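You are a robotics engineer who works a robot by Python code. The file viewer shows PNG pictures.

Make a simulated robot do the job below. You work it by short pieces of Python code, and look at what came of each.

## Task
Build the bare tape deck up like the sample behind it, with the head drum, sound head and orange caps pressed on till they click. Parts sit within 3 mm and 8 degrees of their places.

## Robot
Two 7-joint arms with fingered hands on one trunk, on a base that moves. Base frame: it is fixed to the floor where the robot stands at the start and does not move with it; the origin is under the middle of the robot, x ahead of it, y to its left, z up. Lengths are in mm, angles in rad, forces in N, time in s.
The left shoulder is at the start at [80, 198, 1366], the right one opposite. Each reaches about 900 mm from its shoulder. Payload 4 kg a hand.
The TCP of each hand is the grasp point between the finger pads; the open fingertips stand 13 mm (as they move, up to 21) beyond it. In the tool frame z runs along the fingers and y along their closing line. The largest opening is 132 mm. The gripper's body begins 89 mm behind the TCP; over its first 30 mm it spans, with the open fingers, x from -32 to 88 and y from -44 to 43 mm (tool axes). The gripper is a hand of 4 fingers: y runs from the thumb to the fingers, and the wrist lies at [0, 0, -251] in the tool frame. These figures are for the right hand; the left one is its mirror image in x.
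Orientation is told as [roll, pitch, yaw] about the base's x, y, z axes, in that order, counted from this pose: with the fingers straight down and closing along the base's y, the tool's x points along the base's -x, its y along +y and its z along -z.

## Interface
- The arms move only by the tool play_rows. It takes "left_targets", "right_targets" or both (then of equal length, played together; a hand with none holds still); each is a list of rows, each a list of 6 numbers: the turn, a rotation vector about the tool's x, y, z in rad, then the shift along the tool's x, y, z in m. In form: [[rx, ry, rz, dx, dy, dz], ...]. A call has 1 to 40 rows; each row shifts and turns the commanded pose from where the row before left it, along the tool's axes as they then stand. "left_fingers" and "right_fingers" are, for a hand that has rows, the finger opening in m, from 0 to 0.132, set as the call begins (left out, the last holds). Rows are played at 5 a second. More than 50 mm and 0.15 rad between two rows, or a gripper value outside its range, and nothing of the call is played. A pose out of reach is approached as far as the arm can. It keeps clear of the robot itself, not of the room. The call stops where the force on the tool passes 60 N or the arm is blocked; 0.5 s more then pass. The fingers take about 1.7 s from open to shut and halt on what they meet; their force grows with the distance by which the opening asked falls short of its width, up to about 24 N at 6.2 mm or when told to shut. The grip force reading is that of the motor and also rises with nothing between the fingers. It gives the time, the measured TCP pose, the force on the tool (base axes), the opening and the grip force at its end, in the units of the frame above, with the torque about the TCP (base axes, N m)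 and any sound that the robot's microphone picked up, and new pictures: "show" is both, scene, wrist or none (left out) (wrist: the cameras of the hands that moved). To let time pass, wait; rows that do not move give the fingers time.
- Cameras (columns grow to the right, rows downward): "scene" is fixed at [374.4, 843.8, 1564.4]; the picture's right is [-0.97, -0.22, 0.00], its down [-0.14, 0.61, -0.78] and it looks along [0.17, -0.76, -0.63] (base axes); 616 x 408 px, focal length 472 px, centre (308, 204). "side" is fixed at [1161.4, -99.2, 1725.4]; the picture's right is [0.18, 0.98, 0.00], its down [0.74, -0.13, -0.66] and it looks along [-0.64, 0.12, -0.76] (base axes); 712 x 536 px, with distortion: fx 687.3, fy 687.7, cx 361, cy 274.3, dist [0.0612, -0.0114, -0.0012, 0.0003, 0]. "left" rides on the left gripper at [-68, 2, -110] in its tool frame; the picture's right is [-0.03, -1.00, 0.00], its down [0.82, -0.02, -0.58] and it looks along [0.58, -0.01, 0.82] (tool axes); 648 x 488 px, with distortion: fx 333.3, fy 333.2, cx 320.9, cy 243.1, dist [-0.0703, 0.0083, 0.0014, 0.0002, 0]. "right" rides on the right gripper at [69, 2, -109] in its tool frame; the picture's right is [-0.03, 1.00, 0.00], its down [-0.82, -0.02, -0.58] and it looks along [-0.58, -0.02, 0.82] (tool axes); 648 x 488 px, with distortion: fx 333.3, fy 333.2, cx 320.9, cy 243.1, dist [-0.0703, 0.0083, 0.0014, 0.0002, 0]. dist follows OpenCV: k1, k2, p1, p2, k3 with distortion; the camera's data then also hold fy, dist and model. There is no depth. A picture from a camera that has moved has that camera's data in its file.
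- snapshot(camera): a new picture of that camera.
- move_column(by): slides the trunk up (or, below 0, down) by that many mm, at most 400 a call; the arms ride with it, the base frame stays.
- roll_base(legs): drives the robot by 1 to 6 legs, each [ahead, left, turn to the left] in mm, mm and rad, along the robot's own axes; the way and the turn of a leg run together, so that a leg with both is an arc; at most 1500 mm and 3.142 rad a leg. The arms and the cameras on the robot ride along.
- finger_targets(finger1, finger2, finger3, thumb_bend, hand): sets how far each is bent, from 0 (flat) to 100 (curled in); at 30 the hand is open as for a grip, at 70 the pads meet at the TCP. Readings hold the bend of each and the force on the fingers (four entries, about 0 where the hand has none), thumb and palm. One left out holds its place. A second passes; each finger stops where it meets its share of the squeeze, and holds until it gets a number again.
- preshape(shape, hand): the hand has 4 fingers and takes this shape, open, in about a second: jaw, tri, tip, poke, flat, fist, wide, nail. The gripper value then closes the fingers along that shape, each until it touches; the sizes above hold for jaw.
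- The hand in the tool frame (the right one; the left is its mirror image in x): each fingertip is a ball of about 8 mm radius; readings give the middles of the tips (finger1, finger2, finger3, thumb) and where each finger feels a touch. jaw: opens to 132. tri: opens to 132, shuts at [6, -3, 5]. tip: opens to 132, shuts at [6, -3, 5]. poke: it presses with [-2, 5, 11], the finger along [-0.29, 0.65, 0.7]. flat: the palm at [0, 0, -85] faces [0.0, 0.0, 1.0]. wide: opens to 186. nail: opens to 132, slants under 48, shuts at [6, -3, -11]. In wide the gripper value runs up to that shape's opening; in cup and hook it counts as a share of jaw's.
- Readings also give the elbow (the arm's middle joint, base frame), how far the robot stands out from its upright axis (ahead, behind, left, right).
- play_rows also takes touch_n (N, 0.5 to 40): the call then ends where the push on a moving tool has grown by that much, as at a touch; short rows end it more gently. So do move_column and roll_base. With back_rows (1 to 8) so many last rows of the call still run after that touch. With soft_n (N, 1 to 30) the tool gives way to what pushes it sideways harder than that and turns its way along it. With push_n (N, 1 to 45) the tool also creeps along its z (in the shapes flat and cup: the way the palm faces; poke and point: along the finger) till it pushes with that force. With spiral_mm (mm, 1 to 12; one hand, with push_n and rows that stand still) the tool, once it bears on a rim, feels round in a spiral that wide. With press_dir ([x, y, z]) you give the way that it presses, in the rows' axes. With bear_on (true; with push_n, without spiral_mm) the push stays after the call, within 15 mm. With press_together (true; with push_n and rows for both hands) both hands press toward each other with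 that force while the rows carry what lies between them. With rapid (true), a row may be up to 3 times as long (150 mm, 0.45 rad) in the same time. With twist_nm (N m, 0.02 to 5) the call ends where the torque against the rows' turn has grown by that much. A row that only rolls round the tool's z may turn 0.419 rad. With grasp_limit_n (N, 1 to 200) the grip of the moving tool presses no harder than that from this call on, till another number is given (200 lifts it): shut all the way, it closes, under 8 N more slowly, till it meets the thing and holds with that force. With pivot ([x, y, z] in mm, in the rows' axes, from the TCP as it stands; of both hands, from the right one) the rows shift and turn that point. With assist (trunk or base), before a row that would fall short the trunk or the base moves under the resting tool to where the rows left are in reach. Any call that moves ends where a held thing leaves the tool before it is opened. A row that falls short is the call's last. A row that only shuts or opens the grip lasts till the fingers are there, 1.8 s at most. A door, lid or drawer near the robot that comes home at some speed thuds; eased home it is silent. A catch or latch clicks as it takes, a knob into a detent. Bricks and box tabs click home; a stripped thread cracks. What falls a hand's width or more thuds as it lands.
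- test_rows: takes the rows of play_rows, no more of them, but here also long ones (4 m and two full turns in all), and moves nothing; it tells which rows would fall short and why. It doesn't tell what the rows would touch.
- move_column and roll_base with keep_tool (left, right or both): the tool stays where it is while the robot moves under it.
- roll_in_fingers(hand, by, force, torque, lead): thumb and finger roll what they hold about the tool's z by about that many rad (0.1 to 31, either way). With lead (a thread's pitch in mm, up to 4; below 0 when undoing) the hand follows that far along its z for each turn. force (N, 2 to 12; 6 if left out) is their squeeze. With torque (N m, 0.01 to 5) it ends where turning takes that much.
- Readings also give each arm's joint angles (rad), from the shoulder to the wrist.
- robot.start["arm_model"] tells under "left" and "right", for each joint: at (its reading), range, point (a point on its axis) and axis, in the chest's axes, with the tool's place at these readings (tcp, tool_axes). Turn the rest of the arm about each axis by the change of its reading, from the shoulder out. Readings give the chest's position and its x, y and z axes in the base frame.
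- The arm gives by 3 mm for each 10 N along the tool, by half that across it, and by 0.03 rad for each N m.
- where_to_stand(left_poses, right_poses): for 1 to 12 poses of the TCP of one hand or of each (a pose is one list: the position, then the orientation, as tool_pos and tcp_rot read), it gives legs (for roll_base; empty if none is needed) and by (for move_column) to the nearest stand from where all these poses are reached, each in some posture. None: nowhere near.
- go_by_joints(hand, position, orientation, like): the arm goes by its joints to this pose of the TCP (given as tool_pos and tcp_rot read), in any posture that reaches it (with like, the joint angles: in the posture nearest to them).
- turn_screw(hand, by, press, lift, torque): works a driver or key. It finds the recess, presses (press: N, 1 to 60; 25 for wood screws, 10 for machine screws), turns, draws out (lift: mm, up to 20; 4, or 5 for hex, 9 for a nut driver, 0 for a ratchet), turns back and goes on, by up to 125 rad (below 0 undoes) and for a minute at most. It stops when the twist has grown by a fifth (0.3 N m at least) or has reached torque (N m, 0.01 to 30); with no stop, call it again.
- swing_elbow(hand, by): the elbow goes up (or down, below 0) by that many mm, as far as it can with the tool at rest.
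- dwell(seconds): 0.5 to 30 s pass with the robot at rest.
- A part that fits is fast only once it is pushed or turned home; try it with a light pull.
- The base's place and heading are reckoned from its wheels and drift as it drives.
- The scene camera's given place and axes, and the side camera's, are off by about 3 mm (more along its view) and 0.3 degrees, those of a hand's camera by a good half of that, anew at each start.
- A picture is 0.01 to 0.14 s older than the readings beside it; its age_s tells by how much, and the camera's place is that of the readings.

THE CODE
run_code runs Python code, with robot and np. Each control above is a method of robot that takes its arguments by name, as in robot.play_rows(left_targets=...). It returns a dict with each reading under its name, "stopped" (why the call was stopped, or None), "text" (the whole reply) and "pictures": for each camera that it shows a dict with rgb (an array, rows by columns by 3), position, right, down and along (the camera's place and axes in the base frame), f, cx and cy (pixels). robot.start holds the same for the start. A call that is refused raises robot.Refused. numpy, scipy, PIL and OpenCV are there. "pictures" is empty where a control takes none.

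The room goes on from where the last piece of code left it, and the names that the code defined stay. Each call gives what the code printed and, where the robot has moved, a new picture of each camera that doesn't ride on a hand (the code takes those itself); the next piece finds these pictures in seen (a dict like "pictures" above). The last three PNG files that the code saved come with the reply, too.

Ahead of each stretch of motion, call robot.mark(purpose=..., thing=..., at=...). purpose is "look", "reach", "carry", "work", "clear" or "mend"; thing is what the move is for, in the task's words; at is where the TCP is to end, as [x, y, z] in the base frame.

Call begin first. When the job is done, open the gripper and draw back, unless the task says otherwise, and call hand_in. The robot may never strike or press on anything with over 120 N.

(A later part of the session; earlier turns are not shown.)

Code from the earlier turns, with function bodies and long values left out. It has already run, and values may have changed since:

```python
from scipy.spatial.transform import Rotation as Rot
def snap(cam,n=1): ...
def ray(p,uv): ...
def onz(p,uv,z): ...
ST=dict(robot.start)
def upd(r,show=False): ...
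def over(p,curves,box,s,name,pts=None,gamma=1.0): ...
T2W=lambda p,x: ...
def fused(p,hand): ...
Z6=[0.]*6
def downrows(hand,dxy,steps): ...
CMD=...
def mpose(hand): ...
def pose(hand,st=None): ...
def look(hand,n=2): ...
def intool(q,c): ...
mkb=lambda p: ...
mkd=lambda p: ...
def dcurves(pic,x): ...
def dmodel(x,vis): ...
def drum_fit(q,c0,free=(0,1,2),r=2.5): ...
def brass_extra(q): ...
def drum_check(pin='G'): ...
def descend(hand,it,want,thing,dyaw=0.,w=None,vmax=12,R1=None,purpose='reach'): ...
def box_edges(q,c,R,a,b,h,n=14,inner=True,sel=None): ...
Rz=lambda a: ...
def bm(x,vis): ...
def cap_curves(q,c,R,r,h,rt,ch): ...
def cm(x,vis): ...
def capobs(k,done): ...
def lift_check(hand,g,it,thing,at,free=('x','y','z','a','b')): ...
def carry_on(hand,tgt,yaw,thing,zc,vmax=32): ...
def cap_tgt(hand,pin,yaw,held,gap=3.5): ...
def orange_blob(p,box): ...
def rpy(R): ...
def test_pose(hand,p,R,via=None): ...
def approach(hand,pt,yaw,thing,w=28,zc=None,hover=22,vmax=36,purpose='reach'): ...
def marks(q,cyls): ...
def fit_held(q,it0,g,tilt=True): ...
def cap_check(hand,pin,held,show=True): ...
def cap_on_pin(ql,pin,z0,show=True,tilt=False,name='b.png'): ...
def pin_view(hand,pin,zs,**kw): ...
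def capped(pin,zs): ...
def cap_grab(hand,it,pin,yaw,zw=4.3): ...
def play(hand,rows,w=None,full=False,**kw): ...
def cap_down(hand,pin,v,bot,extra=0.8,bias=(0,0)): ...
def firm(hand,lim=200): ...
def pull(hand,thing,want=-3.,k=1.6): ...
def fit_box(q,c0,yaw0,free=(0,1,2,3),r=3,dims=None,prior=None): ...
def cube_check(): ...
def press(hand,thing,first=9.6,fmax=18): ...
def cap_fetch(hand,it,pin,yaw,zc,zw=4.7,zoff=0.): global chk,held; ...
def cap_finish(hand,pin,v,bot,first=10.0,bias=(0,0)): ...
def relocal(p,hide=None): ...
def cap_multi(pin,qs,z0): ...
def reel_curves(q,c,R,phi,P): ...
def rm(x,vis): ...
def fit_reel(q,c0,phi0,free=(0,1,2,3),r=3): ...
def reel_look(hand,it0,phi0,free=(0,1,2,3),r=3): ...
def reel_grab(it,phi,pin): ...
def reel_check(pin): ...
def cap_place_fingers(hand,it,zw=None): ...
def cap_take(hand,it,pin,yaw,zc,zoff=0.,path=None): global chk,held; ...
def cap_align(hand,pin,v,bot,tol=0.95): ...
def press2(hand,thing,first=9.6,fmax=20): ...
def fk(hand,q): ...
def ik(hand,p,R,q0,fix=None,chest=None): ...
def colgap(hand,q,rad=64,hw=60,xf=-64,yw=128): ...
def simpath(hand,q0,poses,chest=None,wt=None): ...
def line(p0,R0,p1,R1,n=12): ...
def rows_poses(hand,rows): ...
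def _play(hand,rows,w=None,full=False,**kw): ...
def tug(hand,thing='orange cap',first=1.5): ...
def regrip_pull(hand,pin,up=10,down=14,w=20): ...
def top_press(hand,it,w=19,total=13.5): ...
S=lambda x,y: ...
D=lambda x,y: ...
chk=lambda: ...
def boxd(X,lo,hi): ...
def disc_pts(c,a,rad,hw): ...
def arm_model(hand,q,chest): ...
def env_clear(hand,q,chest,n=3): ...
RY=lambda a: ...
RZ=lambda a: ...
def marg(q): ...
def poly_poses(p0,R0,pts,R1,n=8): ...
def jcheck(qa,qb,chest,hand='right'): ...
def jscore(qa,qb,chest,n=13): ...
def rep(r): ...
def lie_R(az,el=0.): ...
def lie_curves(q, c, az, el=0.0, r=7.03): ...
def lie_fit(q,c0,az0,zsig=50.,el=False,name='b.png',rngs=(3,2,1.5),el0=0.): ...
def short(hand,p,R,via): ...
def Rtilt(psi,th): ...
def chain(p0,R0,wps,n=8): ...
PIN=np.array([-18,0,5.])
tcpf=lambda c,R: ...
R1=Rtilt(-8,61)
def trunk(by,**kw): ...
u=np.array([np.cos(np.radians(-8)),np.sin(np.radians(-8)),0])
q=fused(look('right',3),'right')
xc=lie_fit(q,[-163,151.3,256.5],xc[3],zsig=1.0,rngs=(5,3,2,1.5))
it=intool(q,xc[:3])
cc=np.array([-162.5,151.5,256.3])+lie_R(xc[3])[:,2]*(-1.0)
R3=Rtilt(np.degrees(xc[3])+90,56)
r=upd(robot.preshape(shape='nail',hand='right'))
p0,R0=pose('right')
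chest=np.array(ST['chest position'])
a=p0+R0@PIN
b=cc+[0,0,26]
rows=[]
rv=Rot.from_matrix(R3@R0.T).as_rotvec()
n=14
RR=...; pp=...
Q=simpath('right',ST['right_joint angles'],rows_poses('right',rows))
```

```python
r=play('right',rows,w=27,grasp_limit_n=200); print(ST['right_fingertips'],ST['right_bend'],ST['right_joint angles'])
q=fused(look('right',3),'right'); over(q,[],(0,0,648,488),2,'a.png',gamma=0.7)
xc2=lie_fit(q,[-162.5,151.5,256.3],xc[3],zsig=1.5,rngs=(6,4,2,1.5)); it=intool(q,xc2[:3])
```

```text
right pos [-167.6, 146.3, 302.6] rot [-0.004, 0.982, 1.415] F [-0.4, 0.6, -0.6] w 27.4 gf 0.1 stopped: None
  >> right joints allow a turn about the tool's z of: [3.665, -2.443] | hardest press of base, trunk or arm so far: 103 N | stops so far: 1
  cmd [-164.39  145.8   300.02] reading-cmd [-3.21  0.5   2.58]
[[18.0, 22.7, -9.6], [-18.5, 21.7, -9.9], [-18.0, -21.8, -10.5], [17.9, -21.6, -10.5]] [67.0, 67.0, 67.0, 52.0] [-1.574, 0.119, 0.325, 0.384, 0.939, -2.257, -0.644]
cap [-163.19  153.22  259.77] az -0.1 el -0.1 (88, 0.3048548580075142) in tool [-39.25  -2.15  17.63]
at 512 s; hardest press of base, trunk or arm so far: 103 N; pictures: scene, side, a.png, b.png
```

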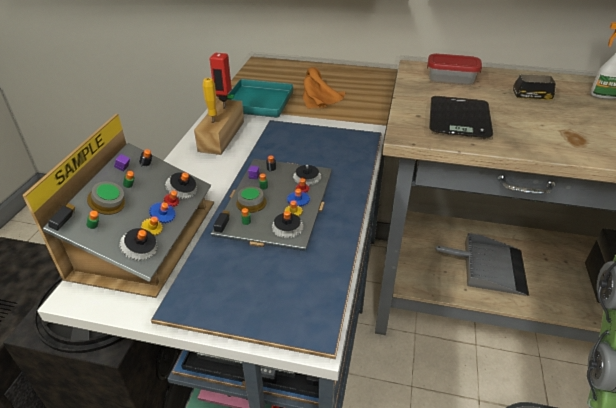

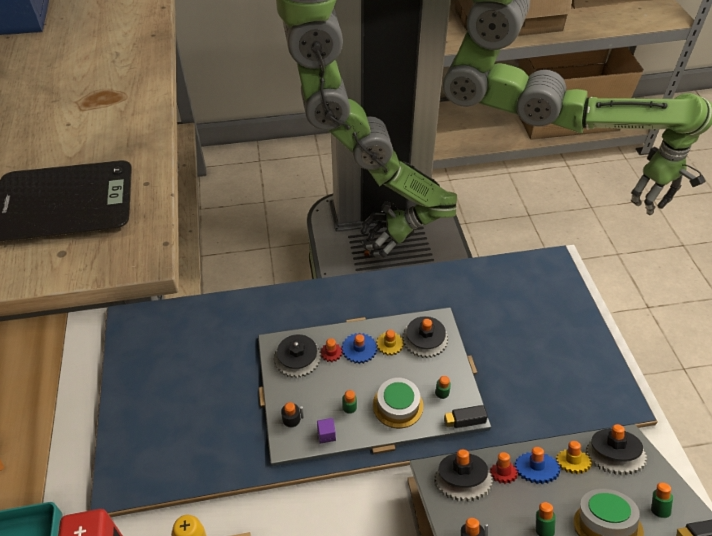

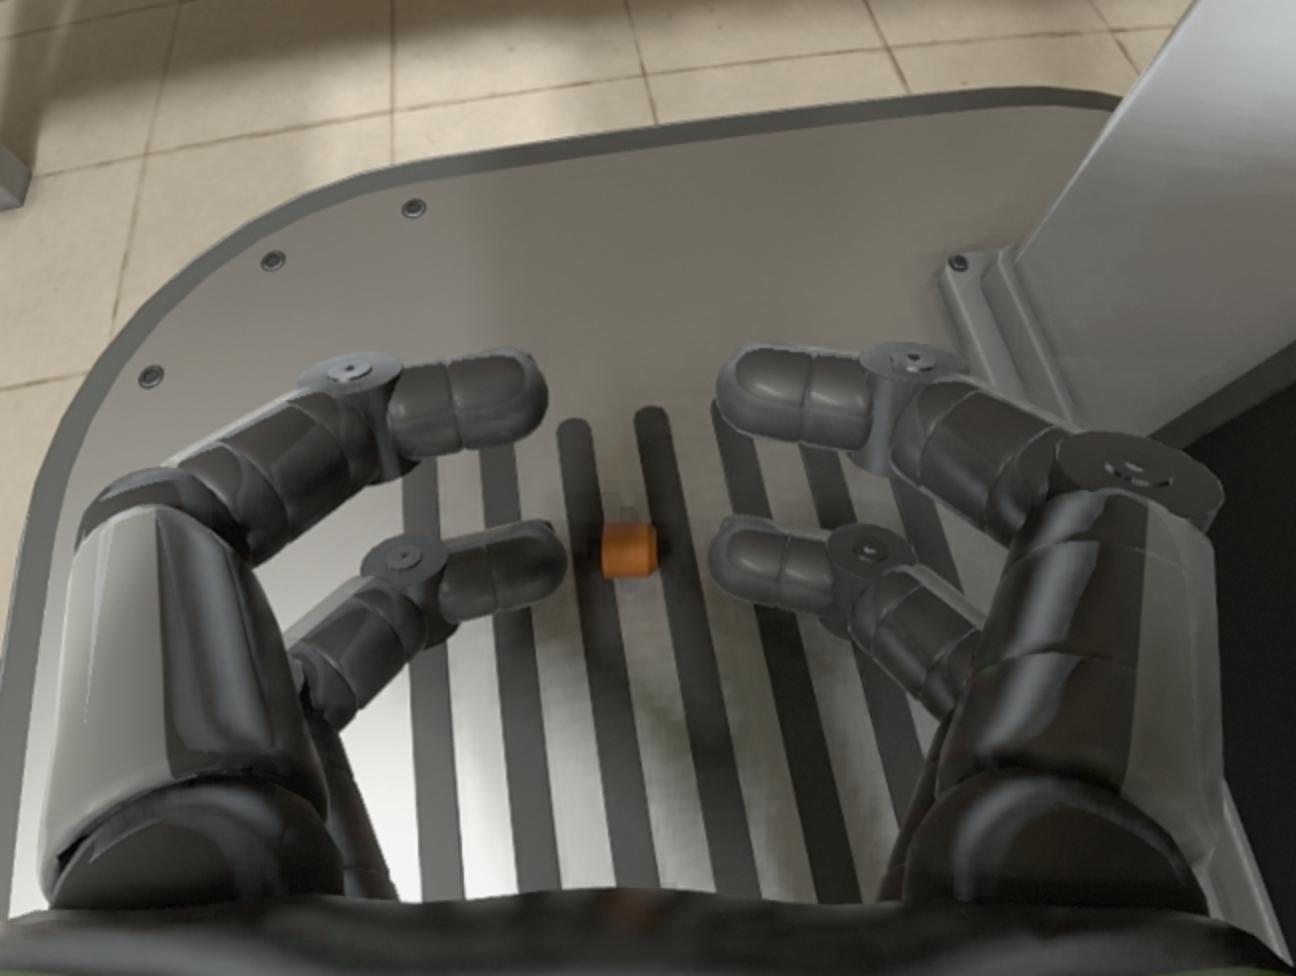

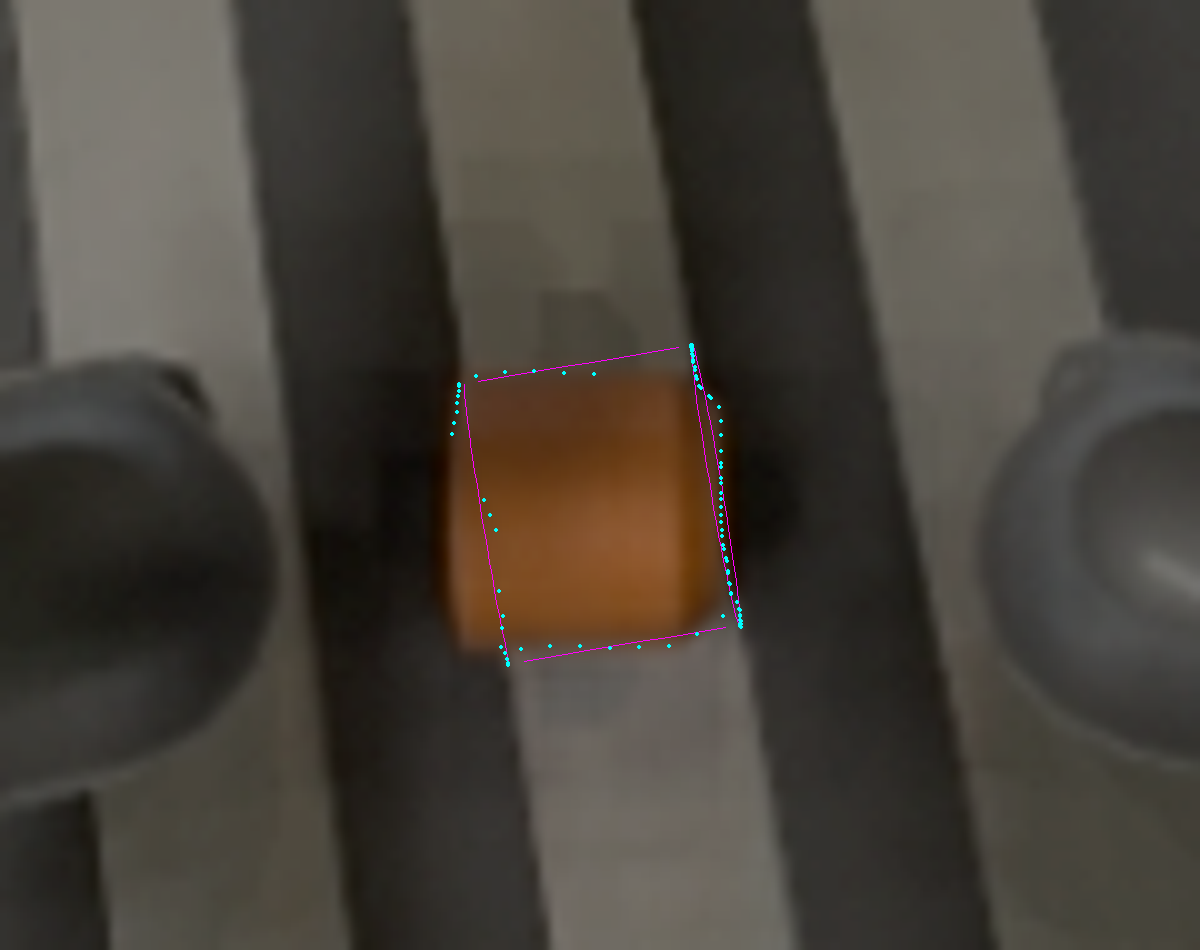

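```python
import inspect
q=look('right') if 'look' in globals() else None
print(type(q))
for k in ST:
    if k.startswith('right'): print(k,ST[k])
from PIL import Image
Image.fromarray(q['rgb']).resize((1296,976),Image.LANCZOS).save('a.png')
```

```text
<class 'dict'>
right_tool_pos [-167.6, 146.3, 302.6]
right_tcp_rot [-0.004, 0.982, 1.415]
right_contact_force [-0.4, 0.6, -0.6]
right_ft_torque [0.03, 0.01, 0.03]
right_width 27.4
right_grasp_force 0.1
right_shape nail
right_bend [67.0, 67.0, 67.0, 52.0]
right_finger forces [0.0, 0.0, 0.1, 0.1, 0.0, 0.0]
right_fingertips [[18.0, 22.7, -9.6], [-18.5, 21.7, -9.9], [-18.0, -21.8, -10.5], [17.9, -21.6, -10.5]]
right_joint angles [-1.574, 0.119, 0.325, 0.384, 0.939, -2.257, -0.644]
right_elbow [-136.8, 150.7, 673.2]
right joints allow a turn about the tool's z of [3.665, -2.443]
right_touch [None, [-21.3, 6.5, 6.5], [-21.2, -7.2, 7.0], None]
right_mean force [0.09, 0.26, 0.65]
right hand out of reach, approached as far as the arm can row 2 (row 2: the arm would meet the robot's body; short by 4.0 mm and 0.0 rad)
at 512 s; hardest press of base, trunk or arm so far: 103 N; pictures: a.png
```

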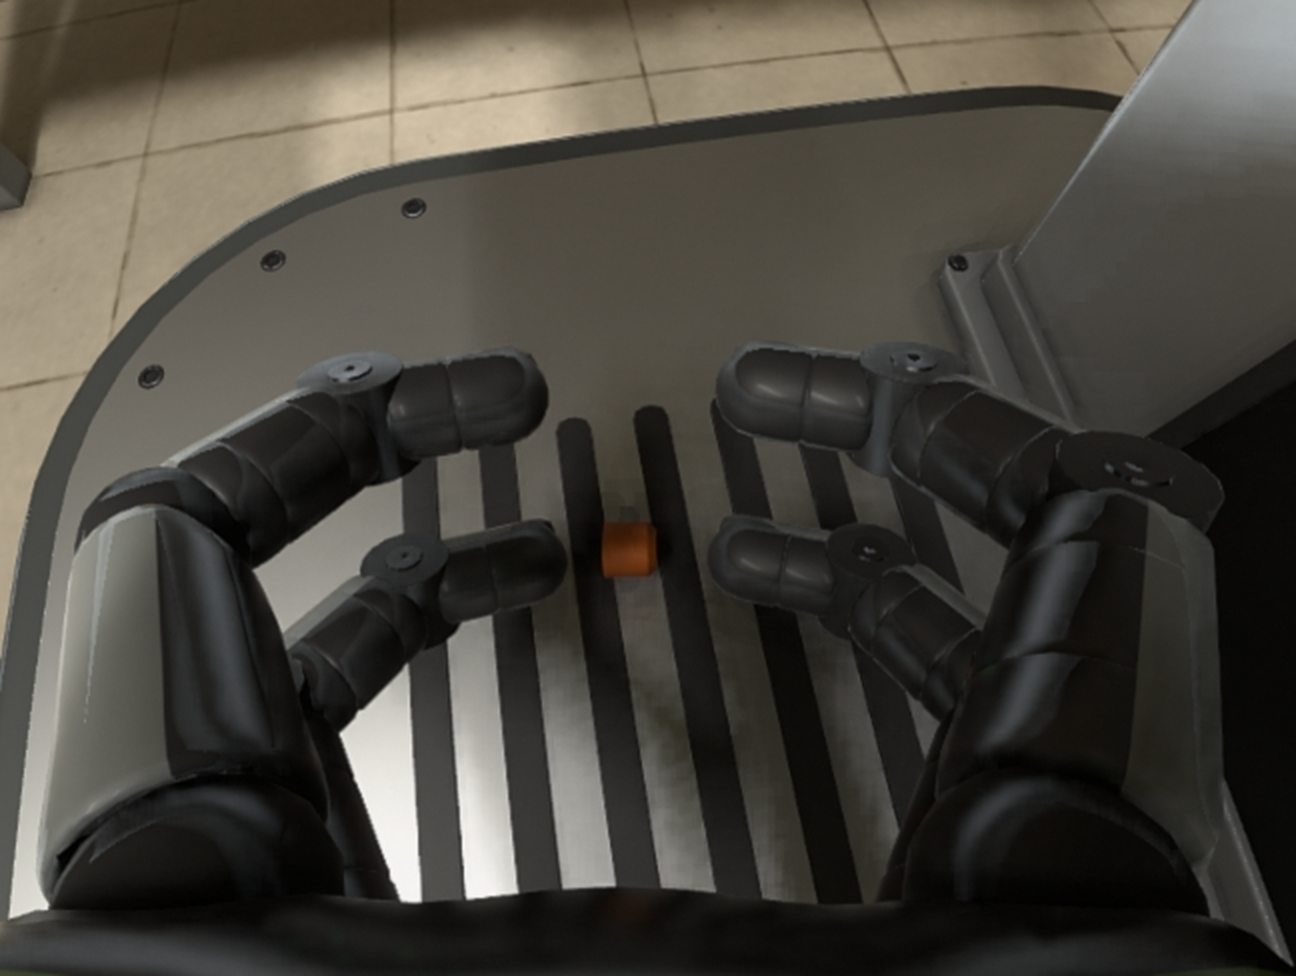

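```python
p0,R0=pose('right'); pm,Rm=mpose('right')
tips=np.array(ST['right_fingertips']); PN=(tips[1]+tips[2])/2
print('PN',PN,'ball now',pm+Rm@PN, 'R diff deg',np.degrees(Rot.from_matrix(R0.T@Rm).as_rotvec()))
uv,_=orange_blob(q,(290,250,340,300)); c_=onz(q,uv[None],256.3)[0]; print('cap',c_,uv,'in tool',intool(q,c_))
off=pm-p0
for th in (56,45,30,15,0,65,75):
    R=Rtilt(81.3,th); out=[]
    for zb in (266,264,263,262,261,260,258):
        p=np.r_[c_[:2],zb]-R@PN-off
        t=test_pose('right',p,R,via=[(p+[0,0,25],R)])
        out.append((zb,'ok' if t.startswith('every') else t[t.find('('):][:90]))
        if not t.startswith('every'): break
    print(th,out)
im=Image.fromarray((255*(snap('right',6)['rgb']/255.)**0.6).astype(np.uint8)).crop((170,150,480,330)).resize((1550,900),Image.BICUBIC); im.save('a.png')
```

```text
PN [-18.25  -0.05 -10.2 ] ball now [-164.7   164.69  293.09] R diff deg [0.06 0.26 0.12]
cap [-160.7   153.51  256.3 ] [314.2 276.2] in tool [-43.05  -5.62  18.93]
56 [(266, 'ok'), (264, 'ok'), (263, 'ok'), (262, 'ok'), (261, "(row 2: the arm would meet the robot's body; short by 3.0 mm and 0.0 rad; no clear posture")]
45 [(266, 'ok'), (264, 'ok'), (263, 'ok'), (262, 'ok'), (261, "(row 2: the arm would meet the robot's body; short by 3.0 mm and 0.0 rad; no clear posture")]
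30 [(266, 'ok'), (264, 'ok'), (263, 'ok'), (262, "(row 2: the arm would meet the robot's body; short by 3.0 mm and 0.0 rad; no clear posture")]
15 [(266, 'ok'), (264, 'ok'), (263, 'ok'), (262, "(row 2: the arm would meet the robot's body; short by 3.0 mm and 0.0 rad; no clear posture")]
0 [(266, 'ok'), (264, 'ok'), (263, 'ok'), (262, 'ok'), (261, 'ok'), (260, "(row 2: the arm would meet the robot's body; short by 3.0 mm and 0.0 rad; no clear posture")]
65 [(266, '(row 1: the arm is stretched; short by 3.0 mm and 0.052 rad; the last pose is in reach wit')]
75 [(266, '(row 1: the arm is stretched; short by 5.0 mm and 0.227 rad; the last pose is in reach wit')]
at 512 s; hardest press of base, trunk or arm so far: 103 N; pictures: scene, side, a.png
```

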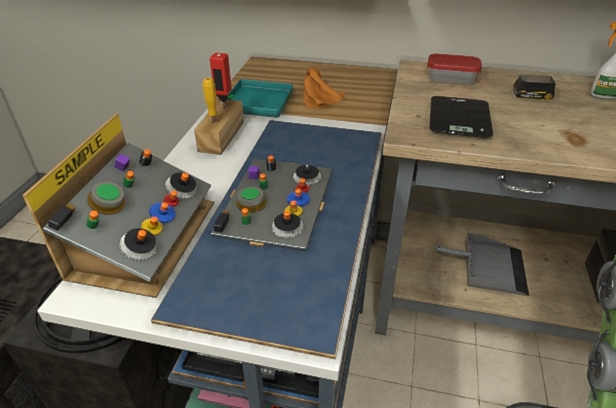

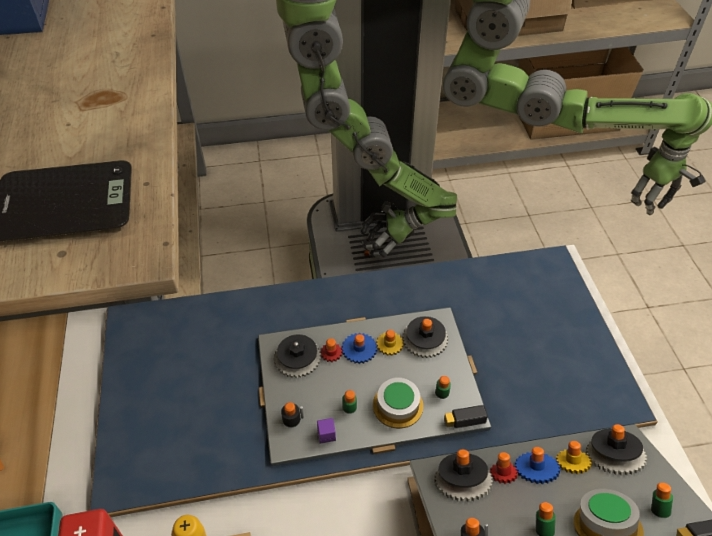

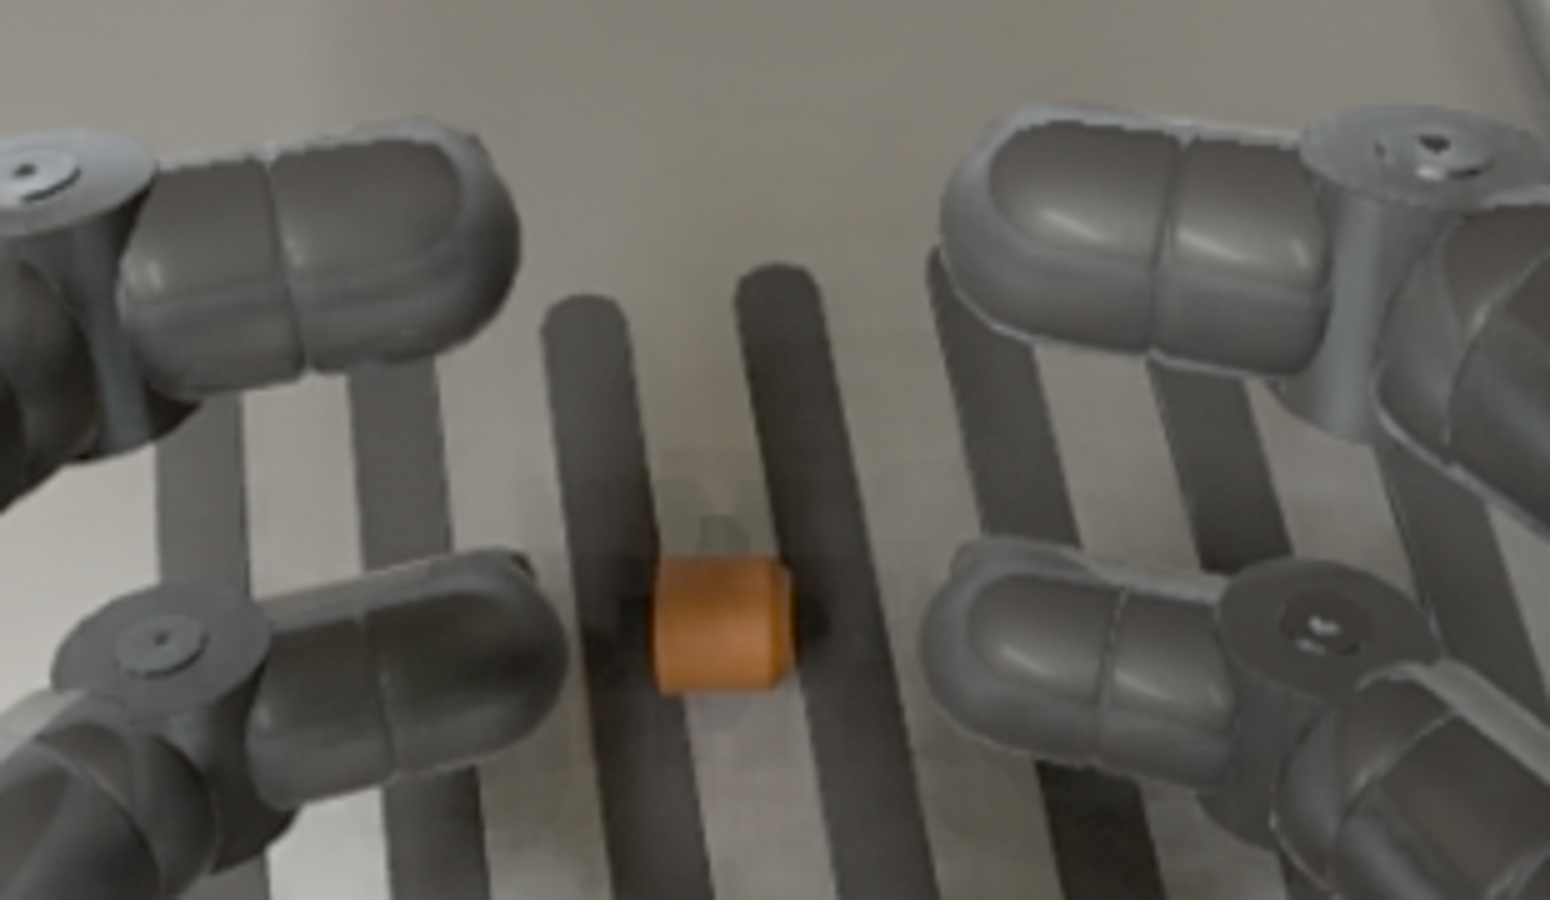

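```python
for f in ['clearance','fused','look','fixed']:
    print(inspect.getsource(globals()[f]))
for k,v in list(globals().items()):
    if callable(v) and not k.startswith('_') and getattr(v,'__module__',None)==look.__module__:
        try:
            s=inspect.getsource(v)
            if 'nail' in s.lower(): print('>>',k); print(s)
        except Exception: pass
print(ST['left_shape'],ST['left_width'],ST['left_fingertips'],ST['left_bend'])
ql=snap('left',6)
Image.fromarray((255*(ql['rgb']/255.)**0.7).astype(np.uint8)).resize((1296,976),Image.BICUBIC).save('a.png')
```

```text
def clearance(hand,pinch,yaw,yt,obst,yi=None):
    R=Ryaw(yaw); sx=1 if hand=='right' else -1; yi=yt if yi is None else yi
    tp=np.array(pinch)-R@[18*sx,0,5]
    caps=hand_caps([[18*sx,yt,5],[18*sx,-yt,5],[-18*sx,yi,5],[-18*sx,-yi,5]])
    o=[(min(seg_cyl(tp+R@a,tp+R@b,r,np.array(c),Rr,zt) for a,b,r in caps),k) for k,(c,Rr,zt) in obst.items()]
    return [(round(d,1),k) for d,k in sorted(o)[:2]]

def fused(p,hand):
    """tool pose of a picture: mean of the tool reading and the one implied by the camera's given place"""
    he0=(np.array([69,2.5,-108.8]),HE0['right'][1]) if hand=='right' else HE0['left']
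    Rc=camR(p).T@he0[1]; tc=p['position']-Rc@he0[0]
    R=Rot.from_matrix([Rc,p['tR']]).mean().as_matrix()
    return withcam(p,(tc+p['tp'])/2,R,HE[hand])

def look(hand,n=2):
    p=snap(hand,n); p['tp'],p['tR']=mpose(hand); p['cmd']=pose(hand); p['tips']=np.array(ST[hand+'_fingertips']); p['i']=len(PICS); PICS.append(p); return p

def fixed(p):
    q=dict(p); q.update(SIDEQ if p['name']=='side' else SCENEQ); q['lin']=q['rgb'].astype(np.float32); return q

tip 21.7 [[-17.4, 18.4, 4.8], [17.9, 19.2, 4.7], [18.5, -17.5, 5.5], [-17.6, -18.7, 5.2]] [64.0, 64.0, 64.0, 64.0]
at 512 s; hardest press of base, trunk or arm so far: 103 N; pictures: a.png
```

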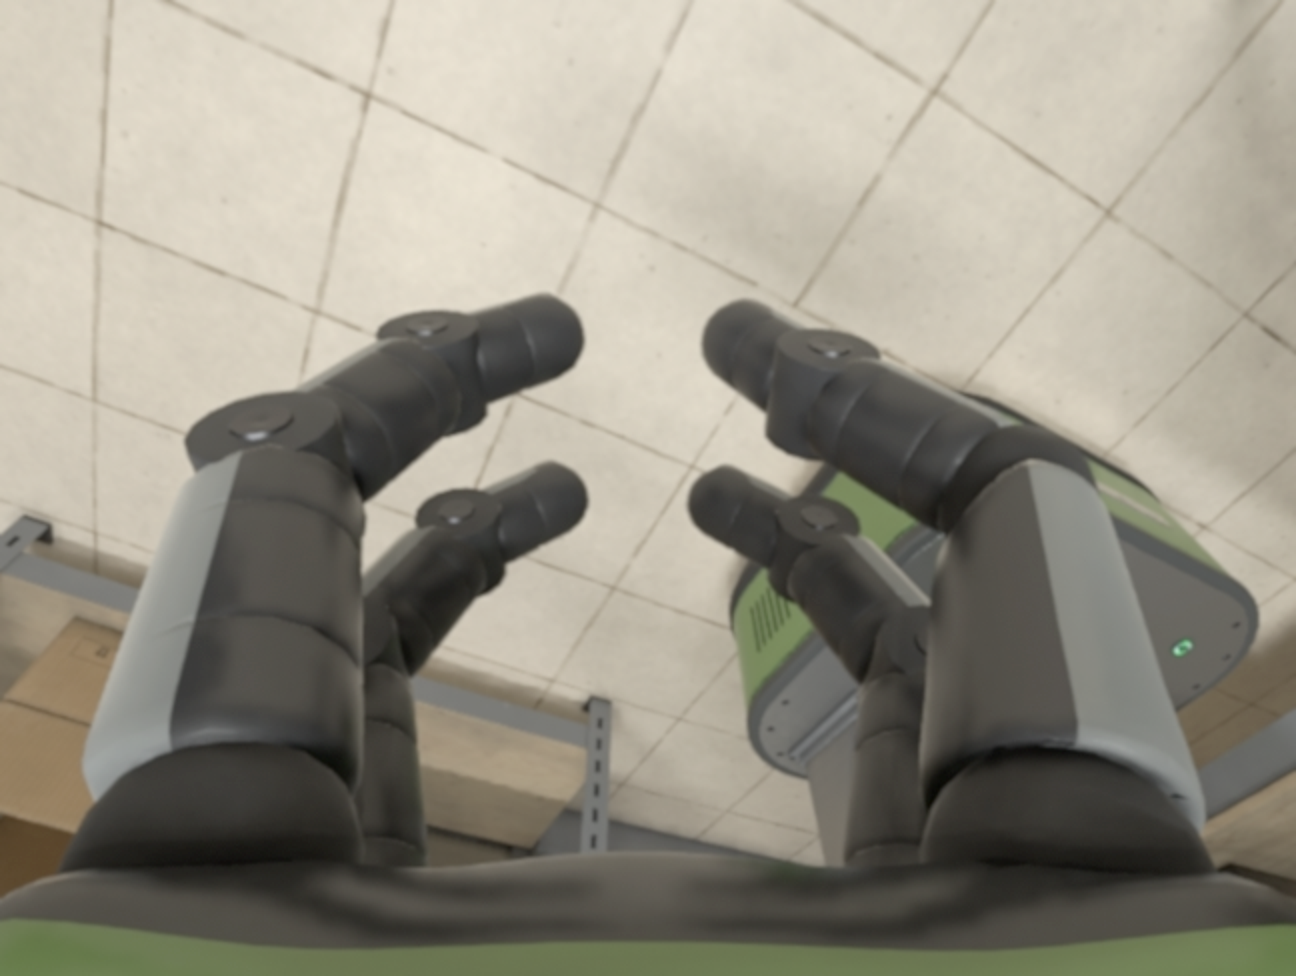

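```python
q=fused(look('right',8),'right')
def on_toolx(q,uv,x):
    d=ray(q,np.array(uv,float)[None])[0]@q['tR']; o=intool(q,q['position']); return o+d*(x-o[0])/d[0]
def ballc(q,c,r=8.):
    c=T2W(q,c); v=c-q['position']; D=np.linalg.norm(v); v/=D; a=np.cross(v,[0,0,1.]); a/=np.linalg.norm(a); b=np.cross(v,a); t=np.linspace(0,2*np.pi,80)
    return c-v*r*r/D+(np.outer(np.cos(t),a)+np.outer(np.sin(t),b))*r*np.sqrt(1-r*r/D/D)
over(q,[ballc(q,t) for t in tips],(240,160,400,310),9,'a.png',gamma=0.5)
Image.fromarray((255*np.clip(q['rgb']/140.,0,1)**0.6).astype(np.uint8)).crop((245,245,385,305)).resize((1680,720),Image.BICUBIC).save('b.png')
for uv in [(275.6,261.5),(360.6,261.5)]:
    for x in (-12,-14,-16): print(uv,x,on_toolx(q,uv,x))
uv,_=orange_blob(q,(290,250,340,300)); c_=onz(q,uv[None],256.3)[0]; print('cap',c_,uv,'in tool',intool(q,c_), q['tp'])
```

```text
(275.6, 261.5) -12 [-12.   -16.96  -5.92]
(275.6, 261.5) -14 [-14.   -17.44  -3.38]
(275.6, 261.5) -16 [-16.   -17.93  -0.85]
(360.6, 261.5) -12 [-12.    16.33  -7.  ]
(360.6, 261.5) -14 [-14.    16.67  -4.49]
(360.6, 261.5) -16 [-16.    17.    -1.98]
cap [-162.11  153.01  256.3 ] [314.23 276.21] in tool [-42.12  -3.24  19.6 ] [-166.52  146.51  302.2 ]
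at 512 s; hardest press of base, trunk or arm so far: 103 N; pictures: a.png, b.png
```

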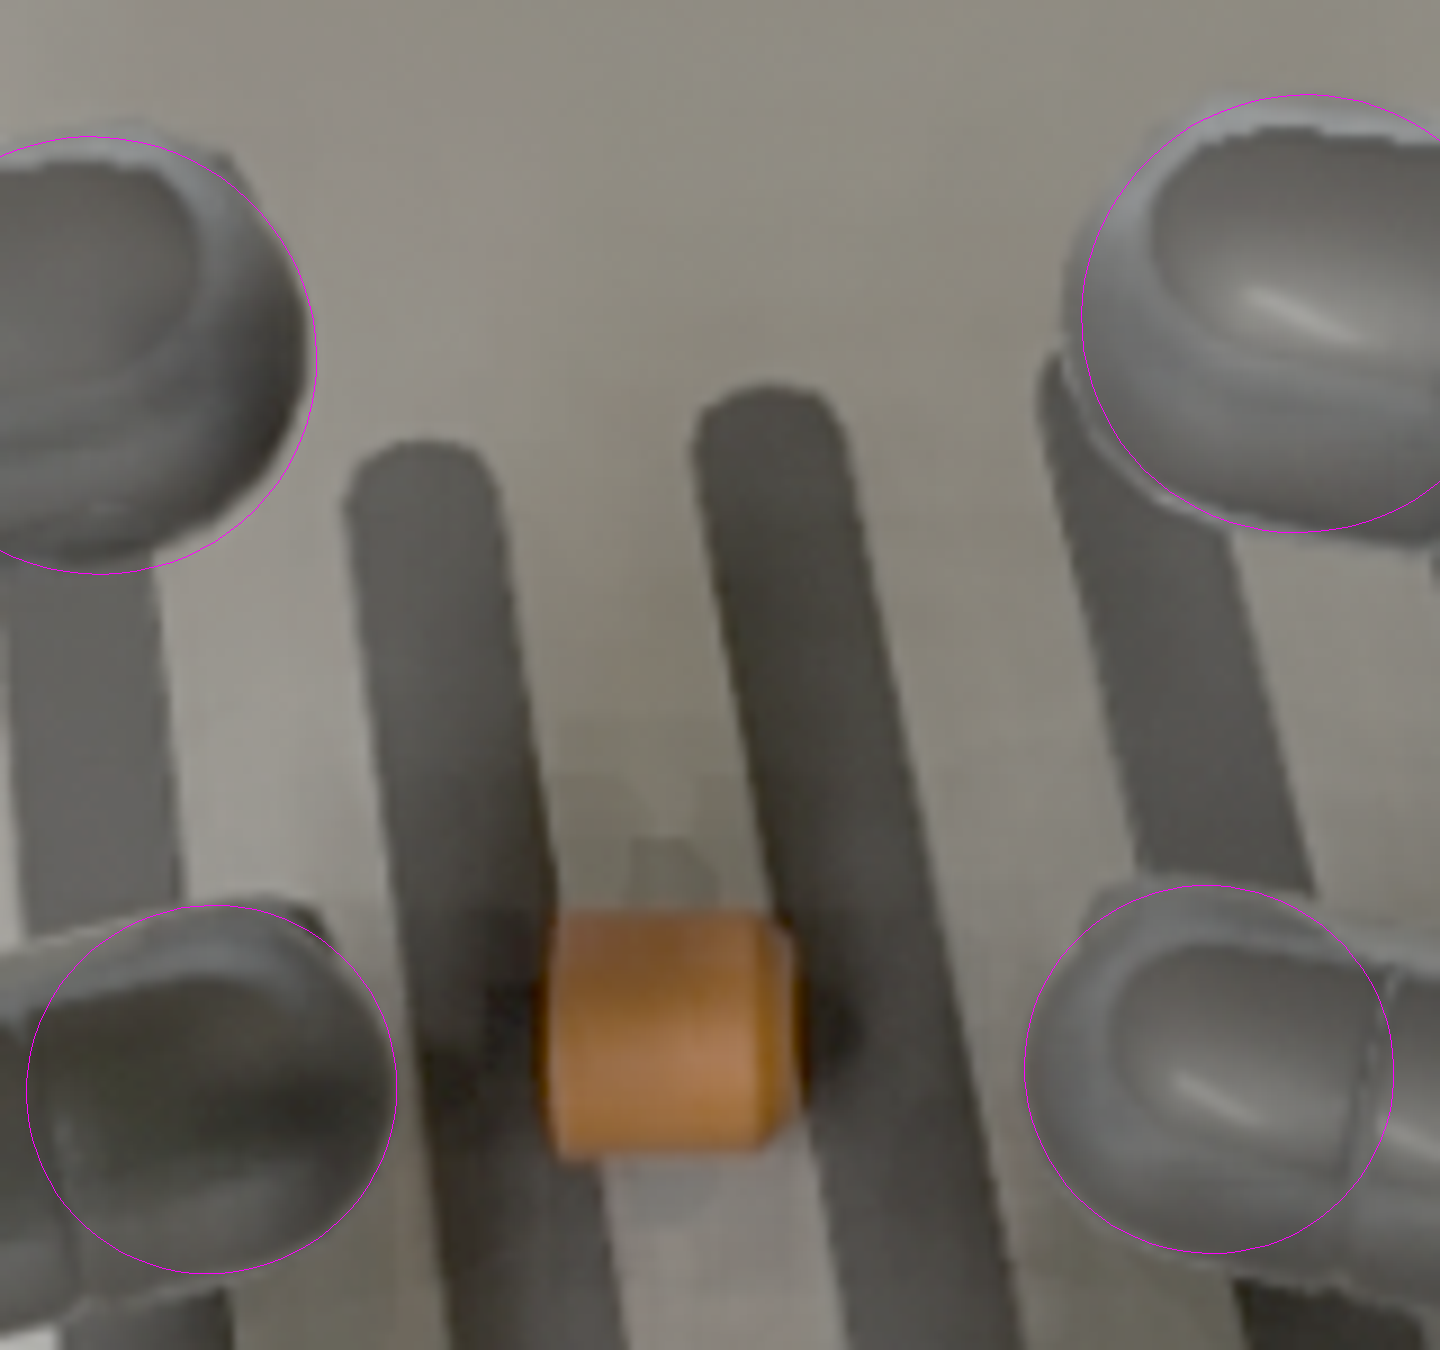

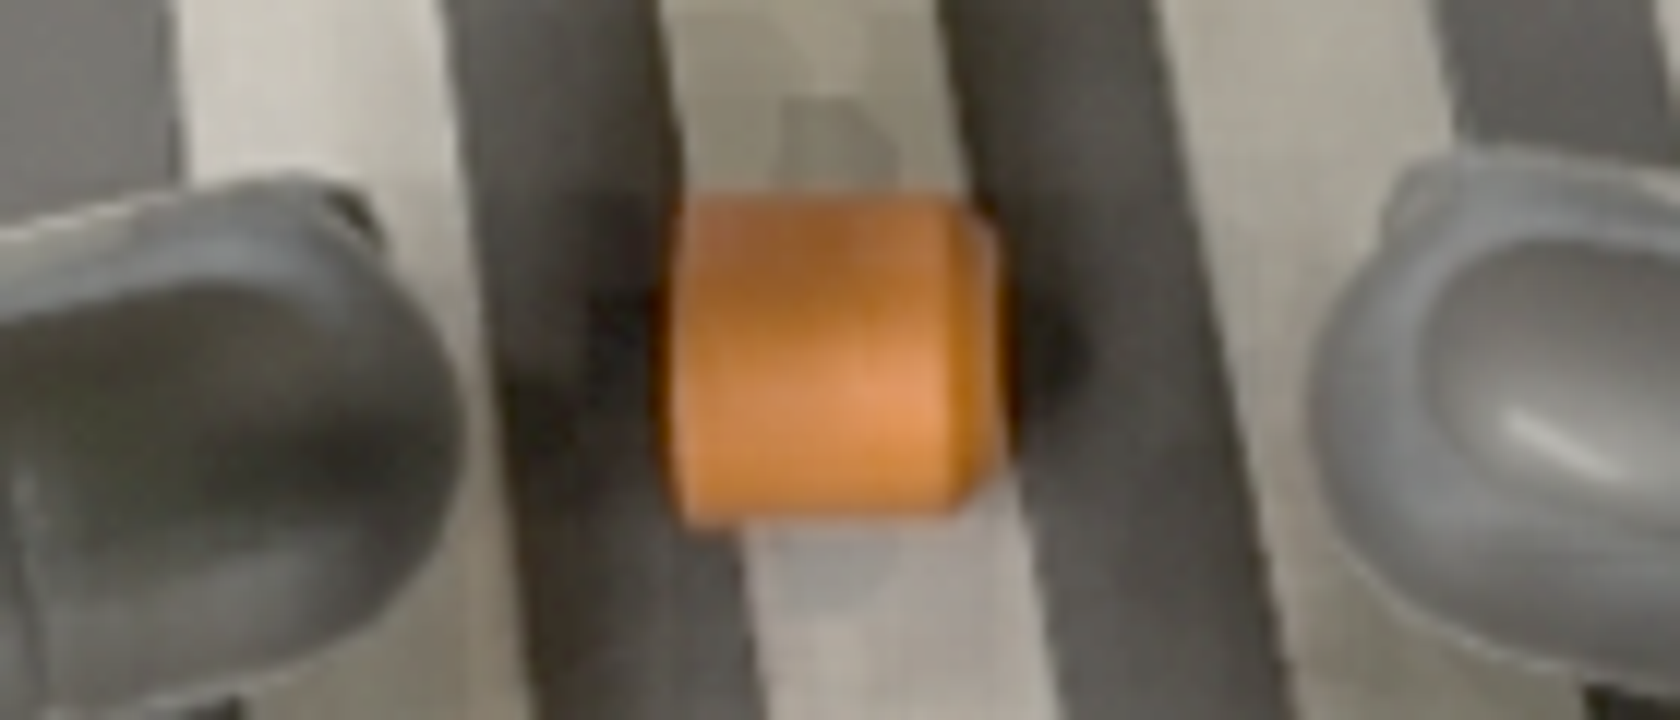

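```python
def limit(R,P=PN,lo=254.,hi=268.):
    for i in range(7):
        m=(lo+hi)/2; p=np.r_[c_[:2],m]-R@P-off
        t=test_pose('right',p,R,via=[(p+[0,0,25],R)])
        if t.startswith('every'): hi=m
        else: lo=m; last=t
    return round(hi,2),last[last.find('('):][:75]
for th in (56,50,40,30,20,10,5,0,-10):
    R=Rtilt(81.3,th); print(th,limit(R),[round(float((R@(t-PN))[2]),1) for t in tips])
R=Rtilt(81.3,56)
for zb in (258,256,254,250):
    p=np.r_[c_[:2],zb]-R@PN-off; print(zb,test_pose('right',p,R,via=[(p+[0,0,25],R)])[:200])
```

```text
56 (261.11, "(row 2: the arm would meet the robot's body; short by 3.0 mm and 0.0 rad; n") [29.7, -0.4, 0.4, 30.1]
50 (260.89, "(row 2: the arm would meet the robot's body; short by 3.0 mm and 0.0 rad; n") [27.4, -0.4, 0.4, 27.9]
40 (261.98, "(row 2: the arm would meet the robot's body; short by 3.0 mm and 0.0 rad; n") [22.8, -0.4, 0.4, 23.5]
30 (262.53, "(row 2: the arm would meet the robot's body; short by 3.0 mm and 0.0 rad; n") [17.6, -0.4, 0.4, 18.3]
20 (262.2, "(row 2: the arm would meet the robot's body; short by 3.0 mm and 0.0 rad; n") [11.8, -0.4, 0.4, 12.6]
10 (261.88, "(row 2: the arm would meet the robot's body; short by 3.0 mm and 0.0 rad; n") [5.7, -0.3, 0.3, 6.6]
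5 (261.55, "(row 2: the arm would meet the robot's body; short by 3.0 mm and 0.0 rad; n") [2.6, -0.3, 0.3, 3.4]
0 (260.45, "(row 2: the arm would meet the robot's body; short by 3.0 mm and 0.0 rad; n") [-0.6, -0.3, 0.3, 0.3]
-10 (268.0, '(row 1: joint 1 at its end (1 is at the shoulder); short by 3.0 mm and 0.10') [-6.9, -0.3, 0.3, -6.0]
258 right hand would fall short: row 2 (row 2: the arm is stretched; short by 5.0 mm and 0.0 rad; no clear posture reaches the last pose from here; it does with the base 0.0 mm ahead and 300.0 to the left
256 right hand would fall short: row 2 (row 2: the arm is stretched; short by 8.0 mm and 0.0 rad; no clear posture reaches the last pose from here; it does with the base 0.0 mm ahead and 300.0 to the left
254 right hand would fall short: row 2 (row 2: the arm is stretched; short by 9.0 mm and 0.0 rad; no clear posture reaches the last pose from here; it does with the base 0.0 mm ahead and 300.0 to the left
250 right hand would fall short: row 2 (row 2: the arm would meet the robot's body; short by 14.0 mm and 0.0 rad; no clear posture reaches the last pose from here; it does with the base 0.0 mm ahead and 3
at 512 s; hardest press of base, trunk or arm so far: 103 N; pictures: scene, side
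```

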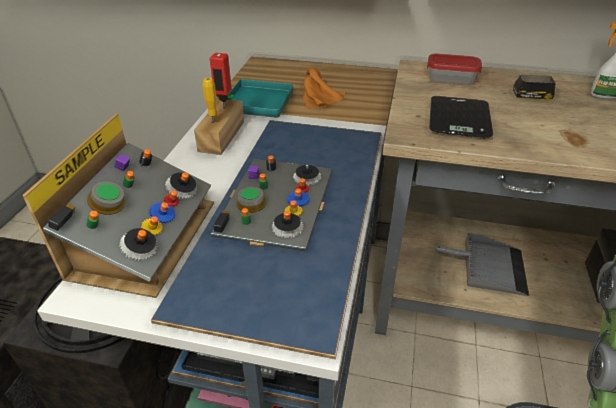

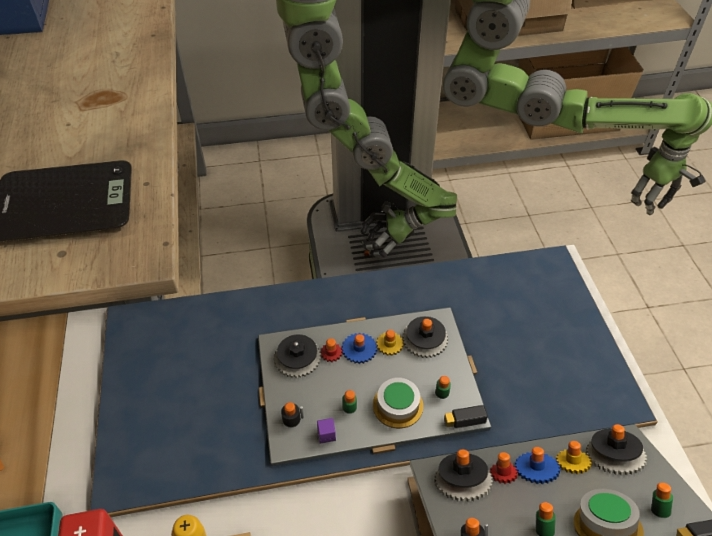

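```python
R4=Rtilt(81.3,50); it=intool(q,c_)
want=PN+R4.T@np.array([0,0,-11.7])
r=descend('right',it,want,'fallen orange cap',R1=R4,vmax=10,w=0.022,purpose='mend')
print(r['stopped'],ST['right_fingertips'],ST['right_finger forces'],ST['right_joint angles'])
def cap_blob(name='a.png',z=256.3,box=(280,215,360,290)):
    q=fused(look('right',6),'right'); uv,w_=orange_blob(q,box); c=onz(q,uv[None],z)[0]; T=np.array(ST['right_fingertips']); B=T2W(q,T[1:3])
    print('uv',uv,'cap',c,'in tool',intool(q,c),'tool',q['tp'],'\n balls - cap (world)',B-c)
    over(q,[ballc(q,t) for t in T],(250,190,390,310),9,name,gamma=0.6); return q,c
q,c_=cap_blob()
```

```text
right pos [-166.2, 135.3, 278.3] rot [0.001, 0.868, 1.418] F [0.4, 0.6, 14.2] w 0.2 gf 0.1 stopped: None
  >> right joints allow a turn about the tool's z of: [0.349, -0.349] | hardest press of base, trunk or arm so far: 103 N | stops so far: 1
  cmd [-163.08  133.22  273.27] reading-cmd [-3.12  2.08  5.03]
None [[18.1, 6.3, -9.9], [-17.9, 9.4, -10.6], [-18.9, -5.7, -12.2], [18.2, -9.6, -10.5]] [0.0, 5.4, 8.9, 0.0, 0.0, 0.1] [-1.578, -0.009, 0.36, 0.515, 0.859, -2.138, -0.714]
uv [325.21 284.58] cap [-164.81  155.94  256.3 ] in tool [-29.39   2.32  -0.78] tool [-165.5   136.23  278.23] 
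 balls - cap (world) [[-6.98  1.16 15.12]
 [ 8.23  0.69 15.38]]
at 514 s; hardest press of base, trunk or arm so far: 103 N; pictures: scene, side, a.png
```

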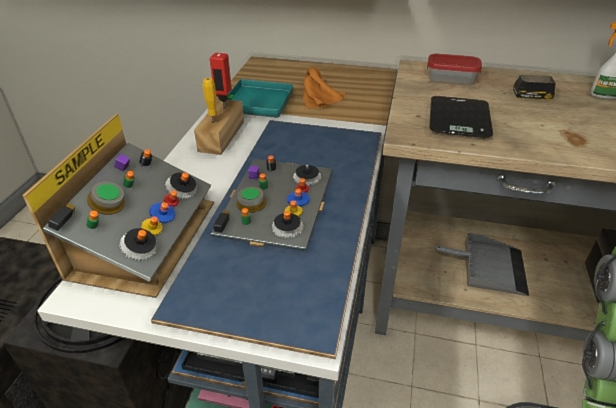

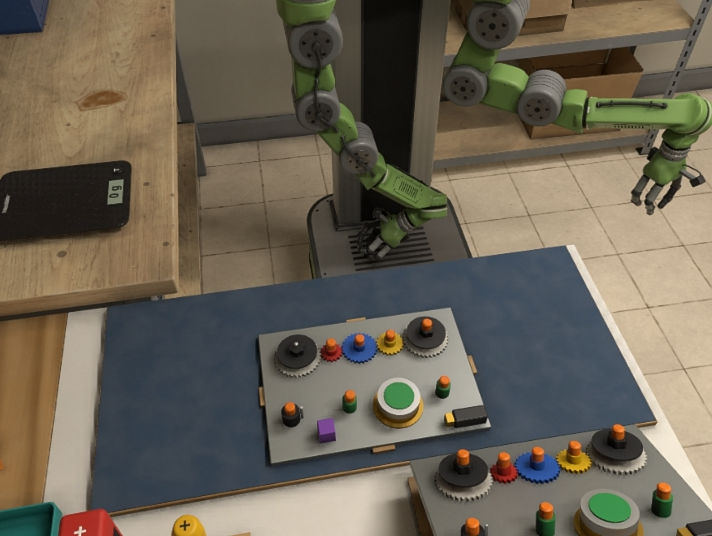

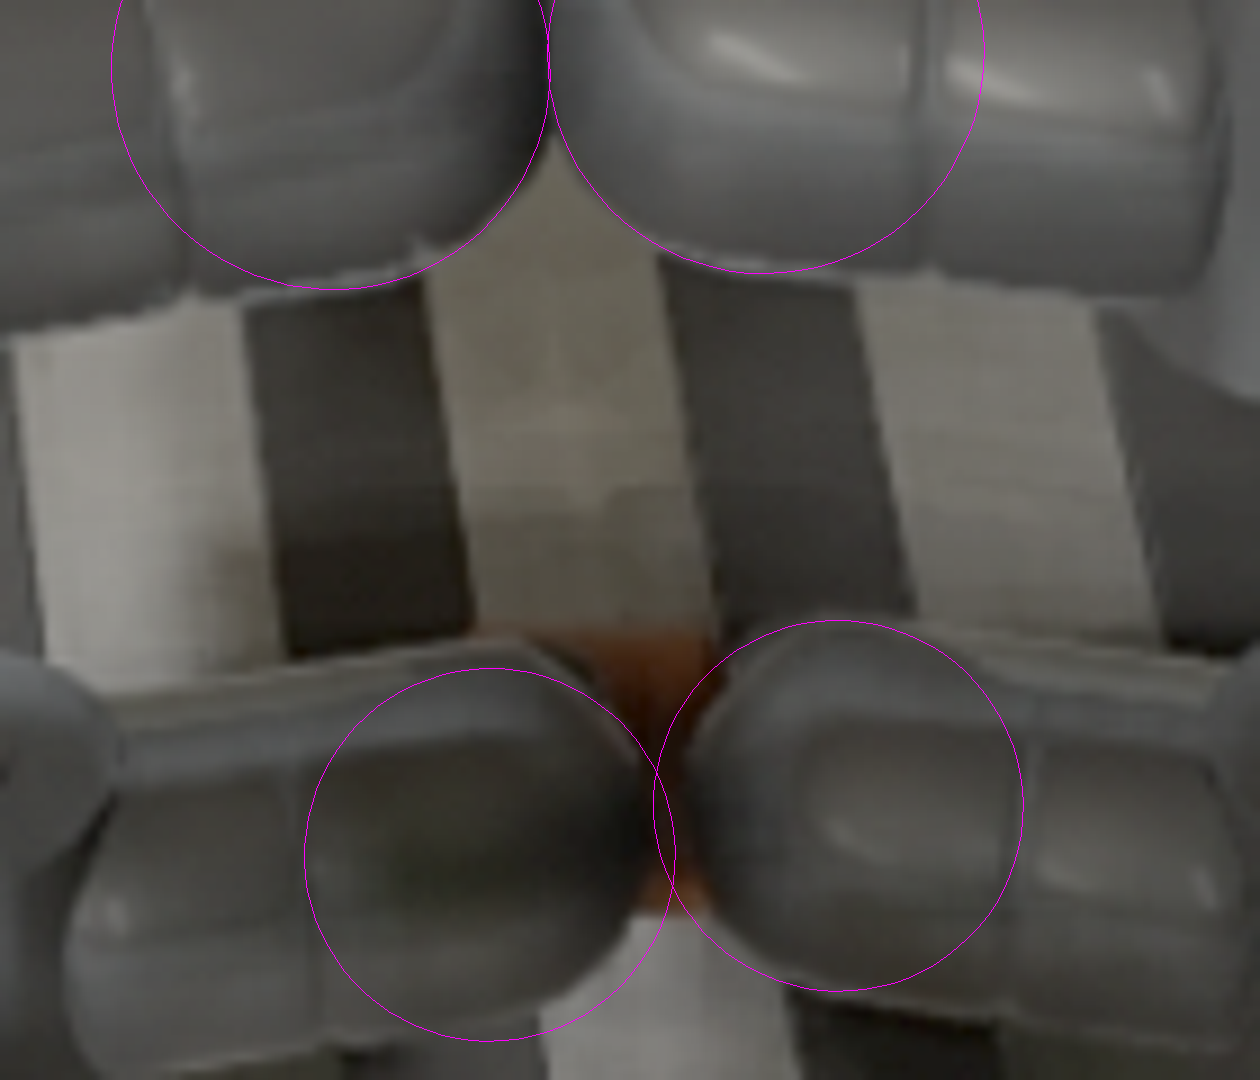

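```python
robot.mark(purpose='mend',thing='fallen orange cap',at=list(mpose('right')[0]+[0,0,4]))
r=play('right',downrows('right',[0,0],[-3,-3]))
print(ST['right_finger forces'])
r=play('right',[Z6]*3,w=24)
print(ST['right_fingertips'],ST['right_finger forces'])
q,c_=cap_blob(box=(280,235,360,310))
```

```text
right pos [-165.3, 133.5, 280.6] rot [-0.001, 0.874, 1.415] F [-0.5, -0.3, 0.0] w 0.0 gf 8.9 stopped: None
  >> right joints allow a turn about the tool's z of: [3.84, -2.269] | hardest press of base, trunk or arm so far: 103 N | stops so far: 1
  cmd [-163.08  133.22  279.27] reading-cmd [-2.22  0.28  1.33]
[0.1, 0.0, 0.1, 0.0, 0.1, 0.0]
right pos [-165.0, 133.7, 280.4] rot [-0.001, 0.875, 1.418] F [1.4, -0.1, 0.2] w 23.8 gf 0.0 stopped: None
  >> right joints allow a turn about the tool's z of: [0.524, -0.524] | hardest press of base, trunk or arm so far: 103 N | stops so far: 1
  cmd [-163.08  133.22  279.27] reading-cmd [-1.92  0.48  1.13]
[[17.8, 19.9, -11.1], [-17.5, 19.8, -12.0], [-17.8, -19.7, -11.0], [18.0, -20.6, -10.9]] [0.0, 0.0, 0.1, 0.0, 0.0, 0.0]
uv [315.33 264.38] cap [-161.56  143.33  256.3 ] in tool [-25.33  -1.96   8.31] tool [-165.02  133.9   281.06] 
 balls - cap (world) [[-19.9   13.78  19.  ]
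 [ 19.05   7.18  18.17]]
at 516 s; hardest press of base, trunk or arm so far: 103 N; pictures: scene, side, a.png
```

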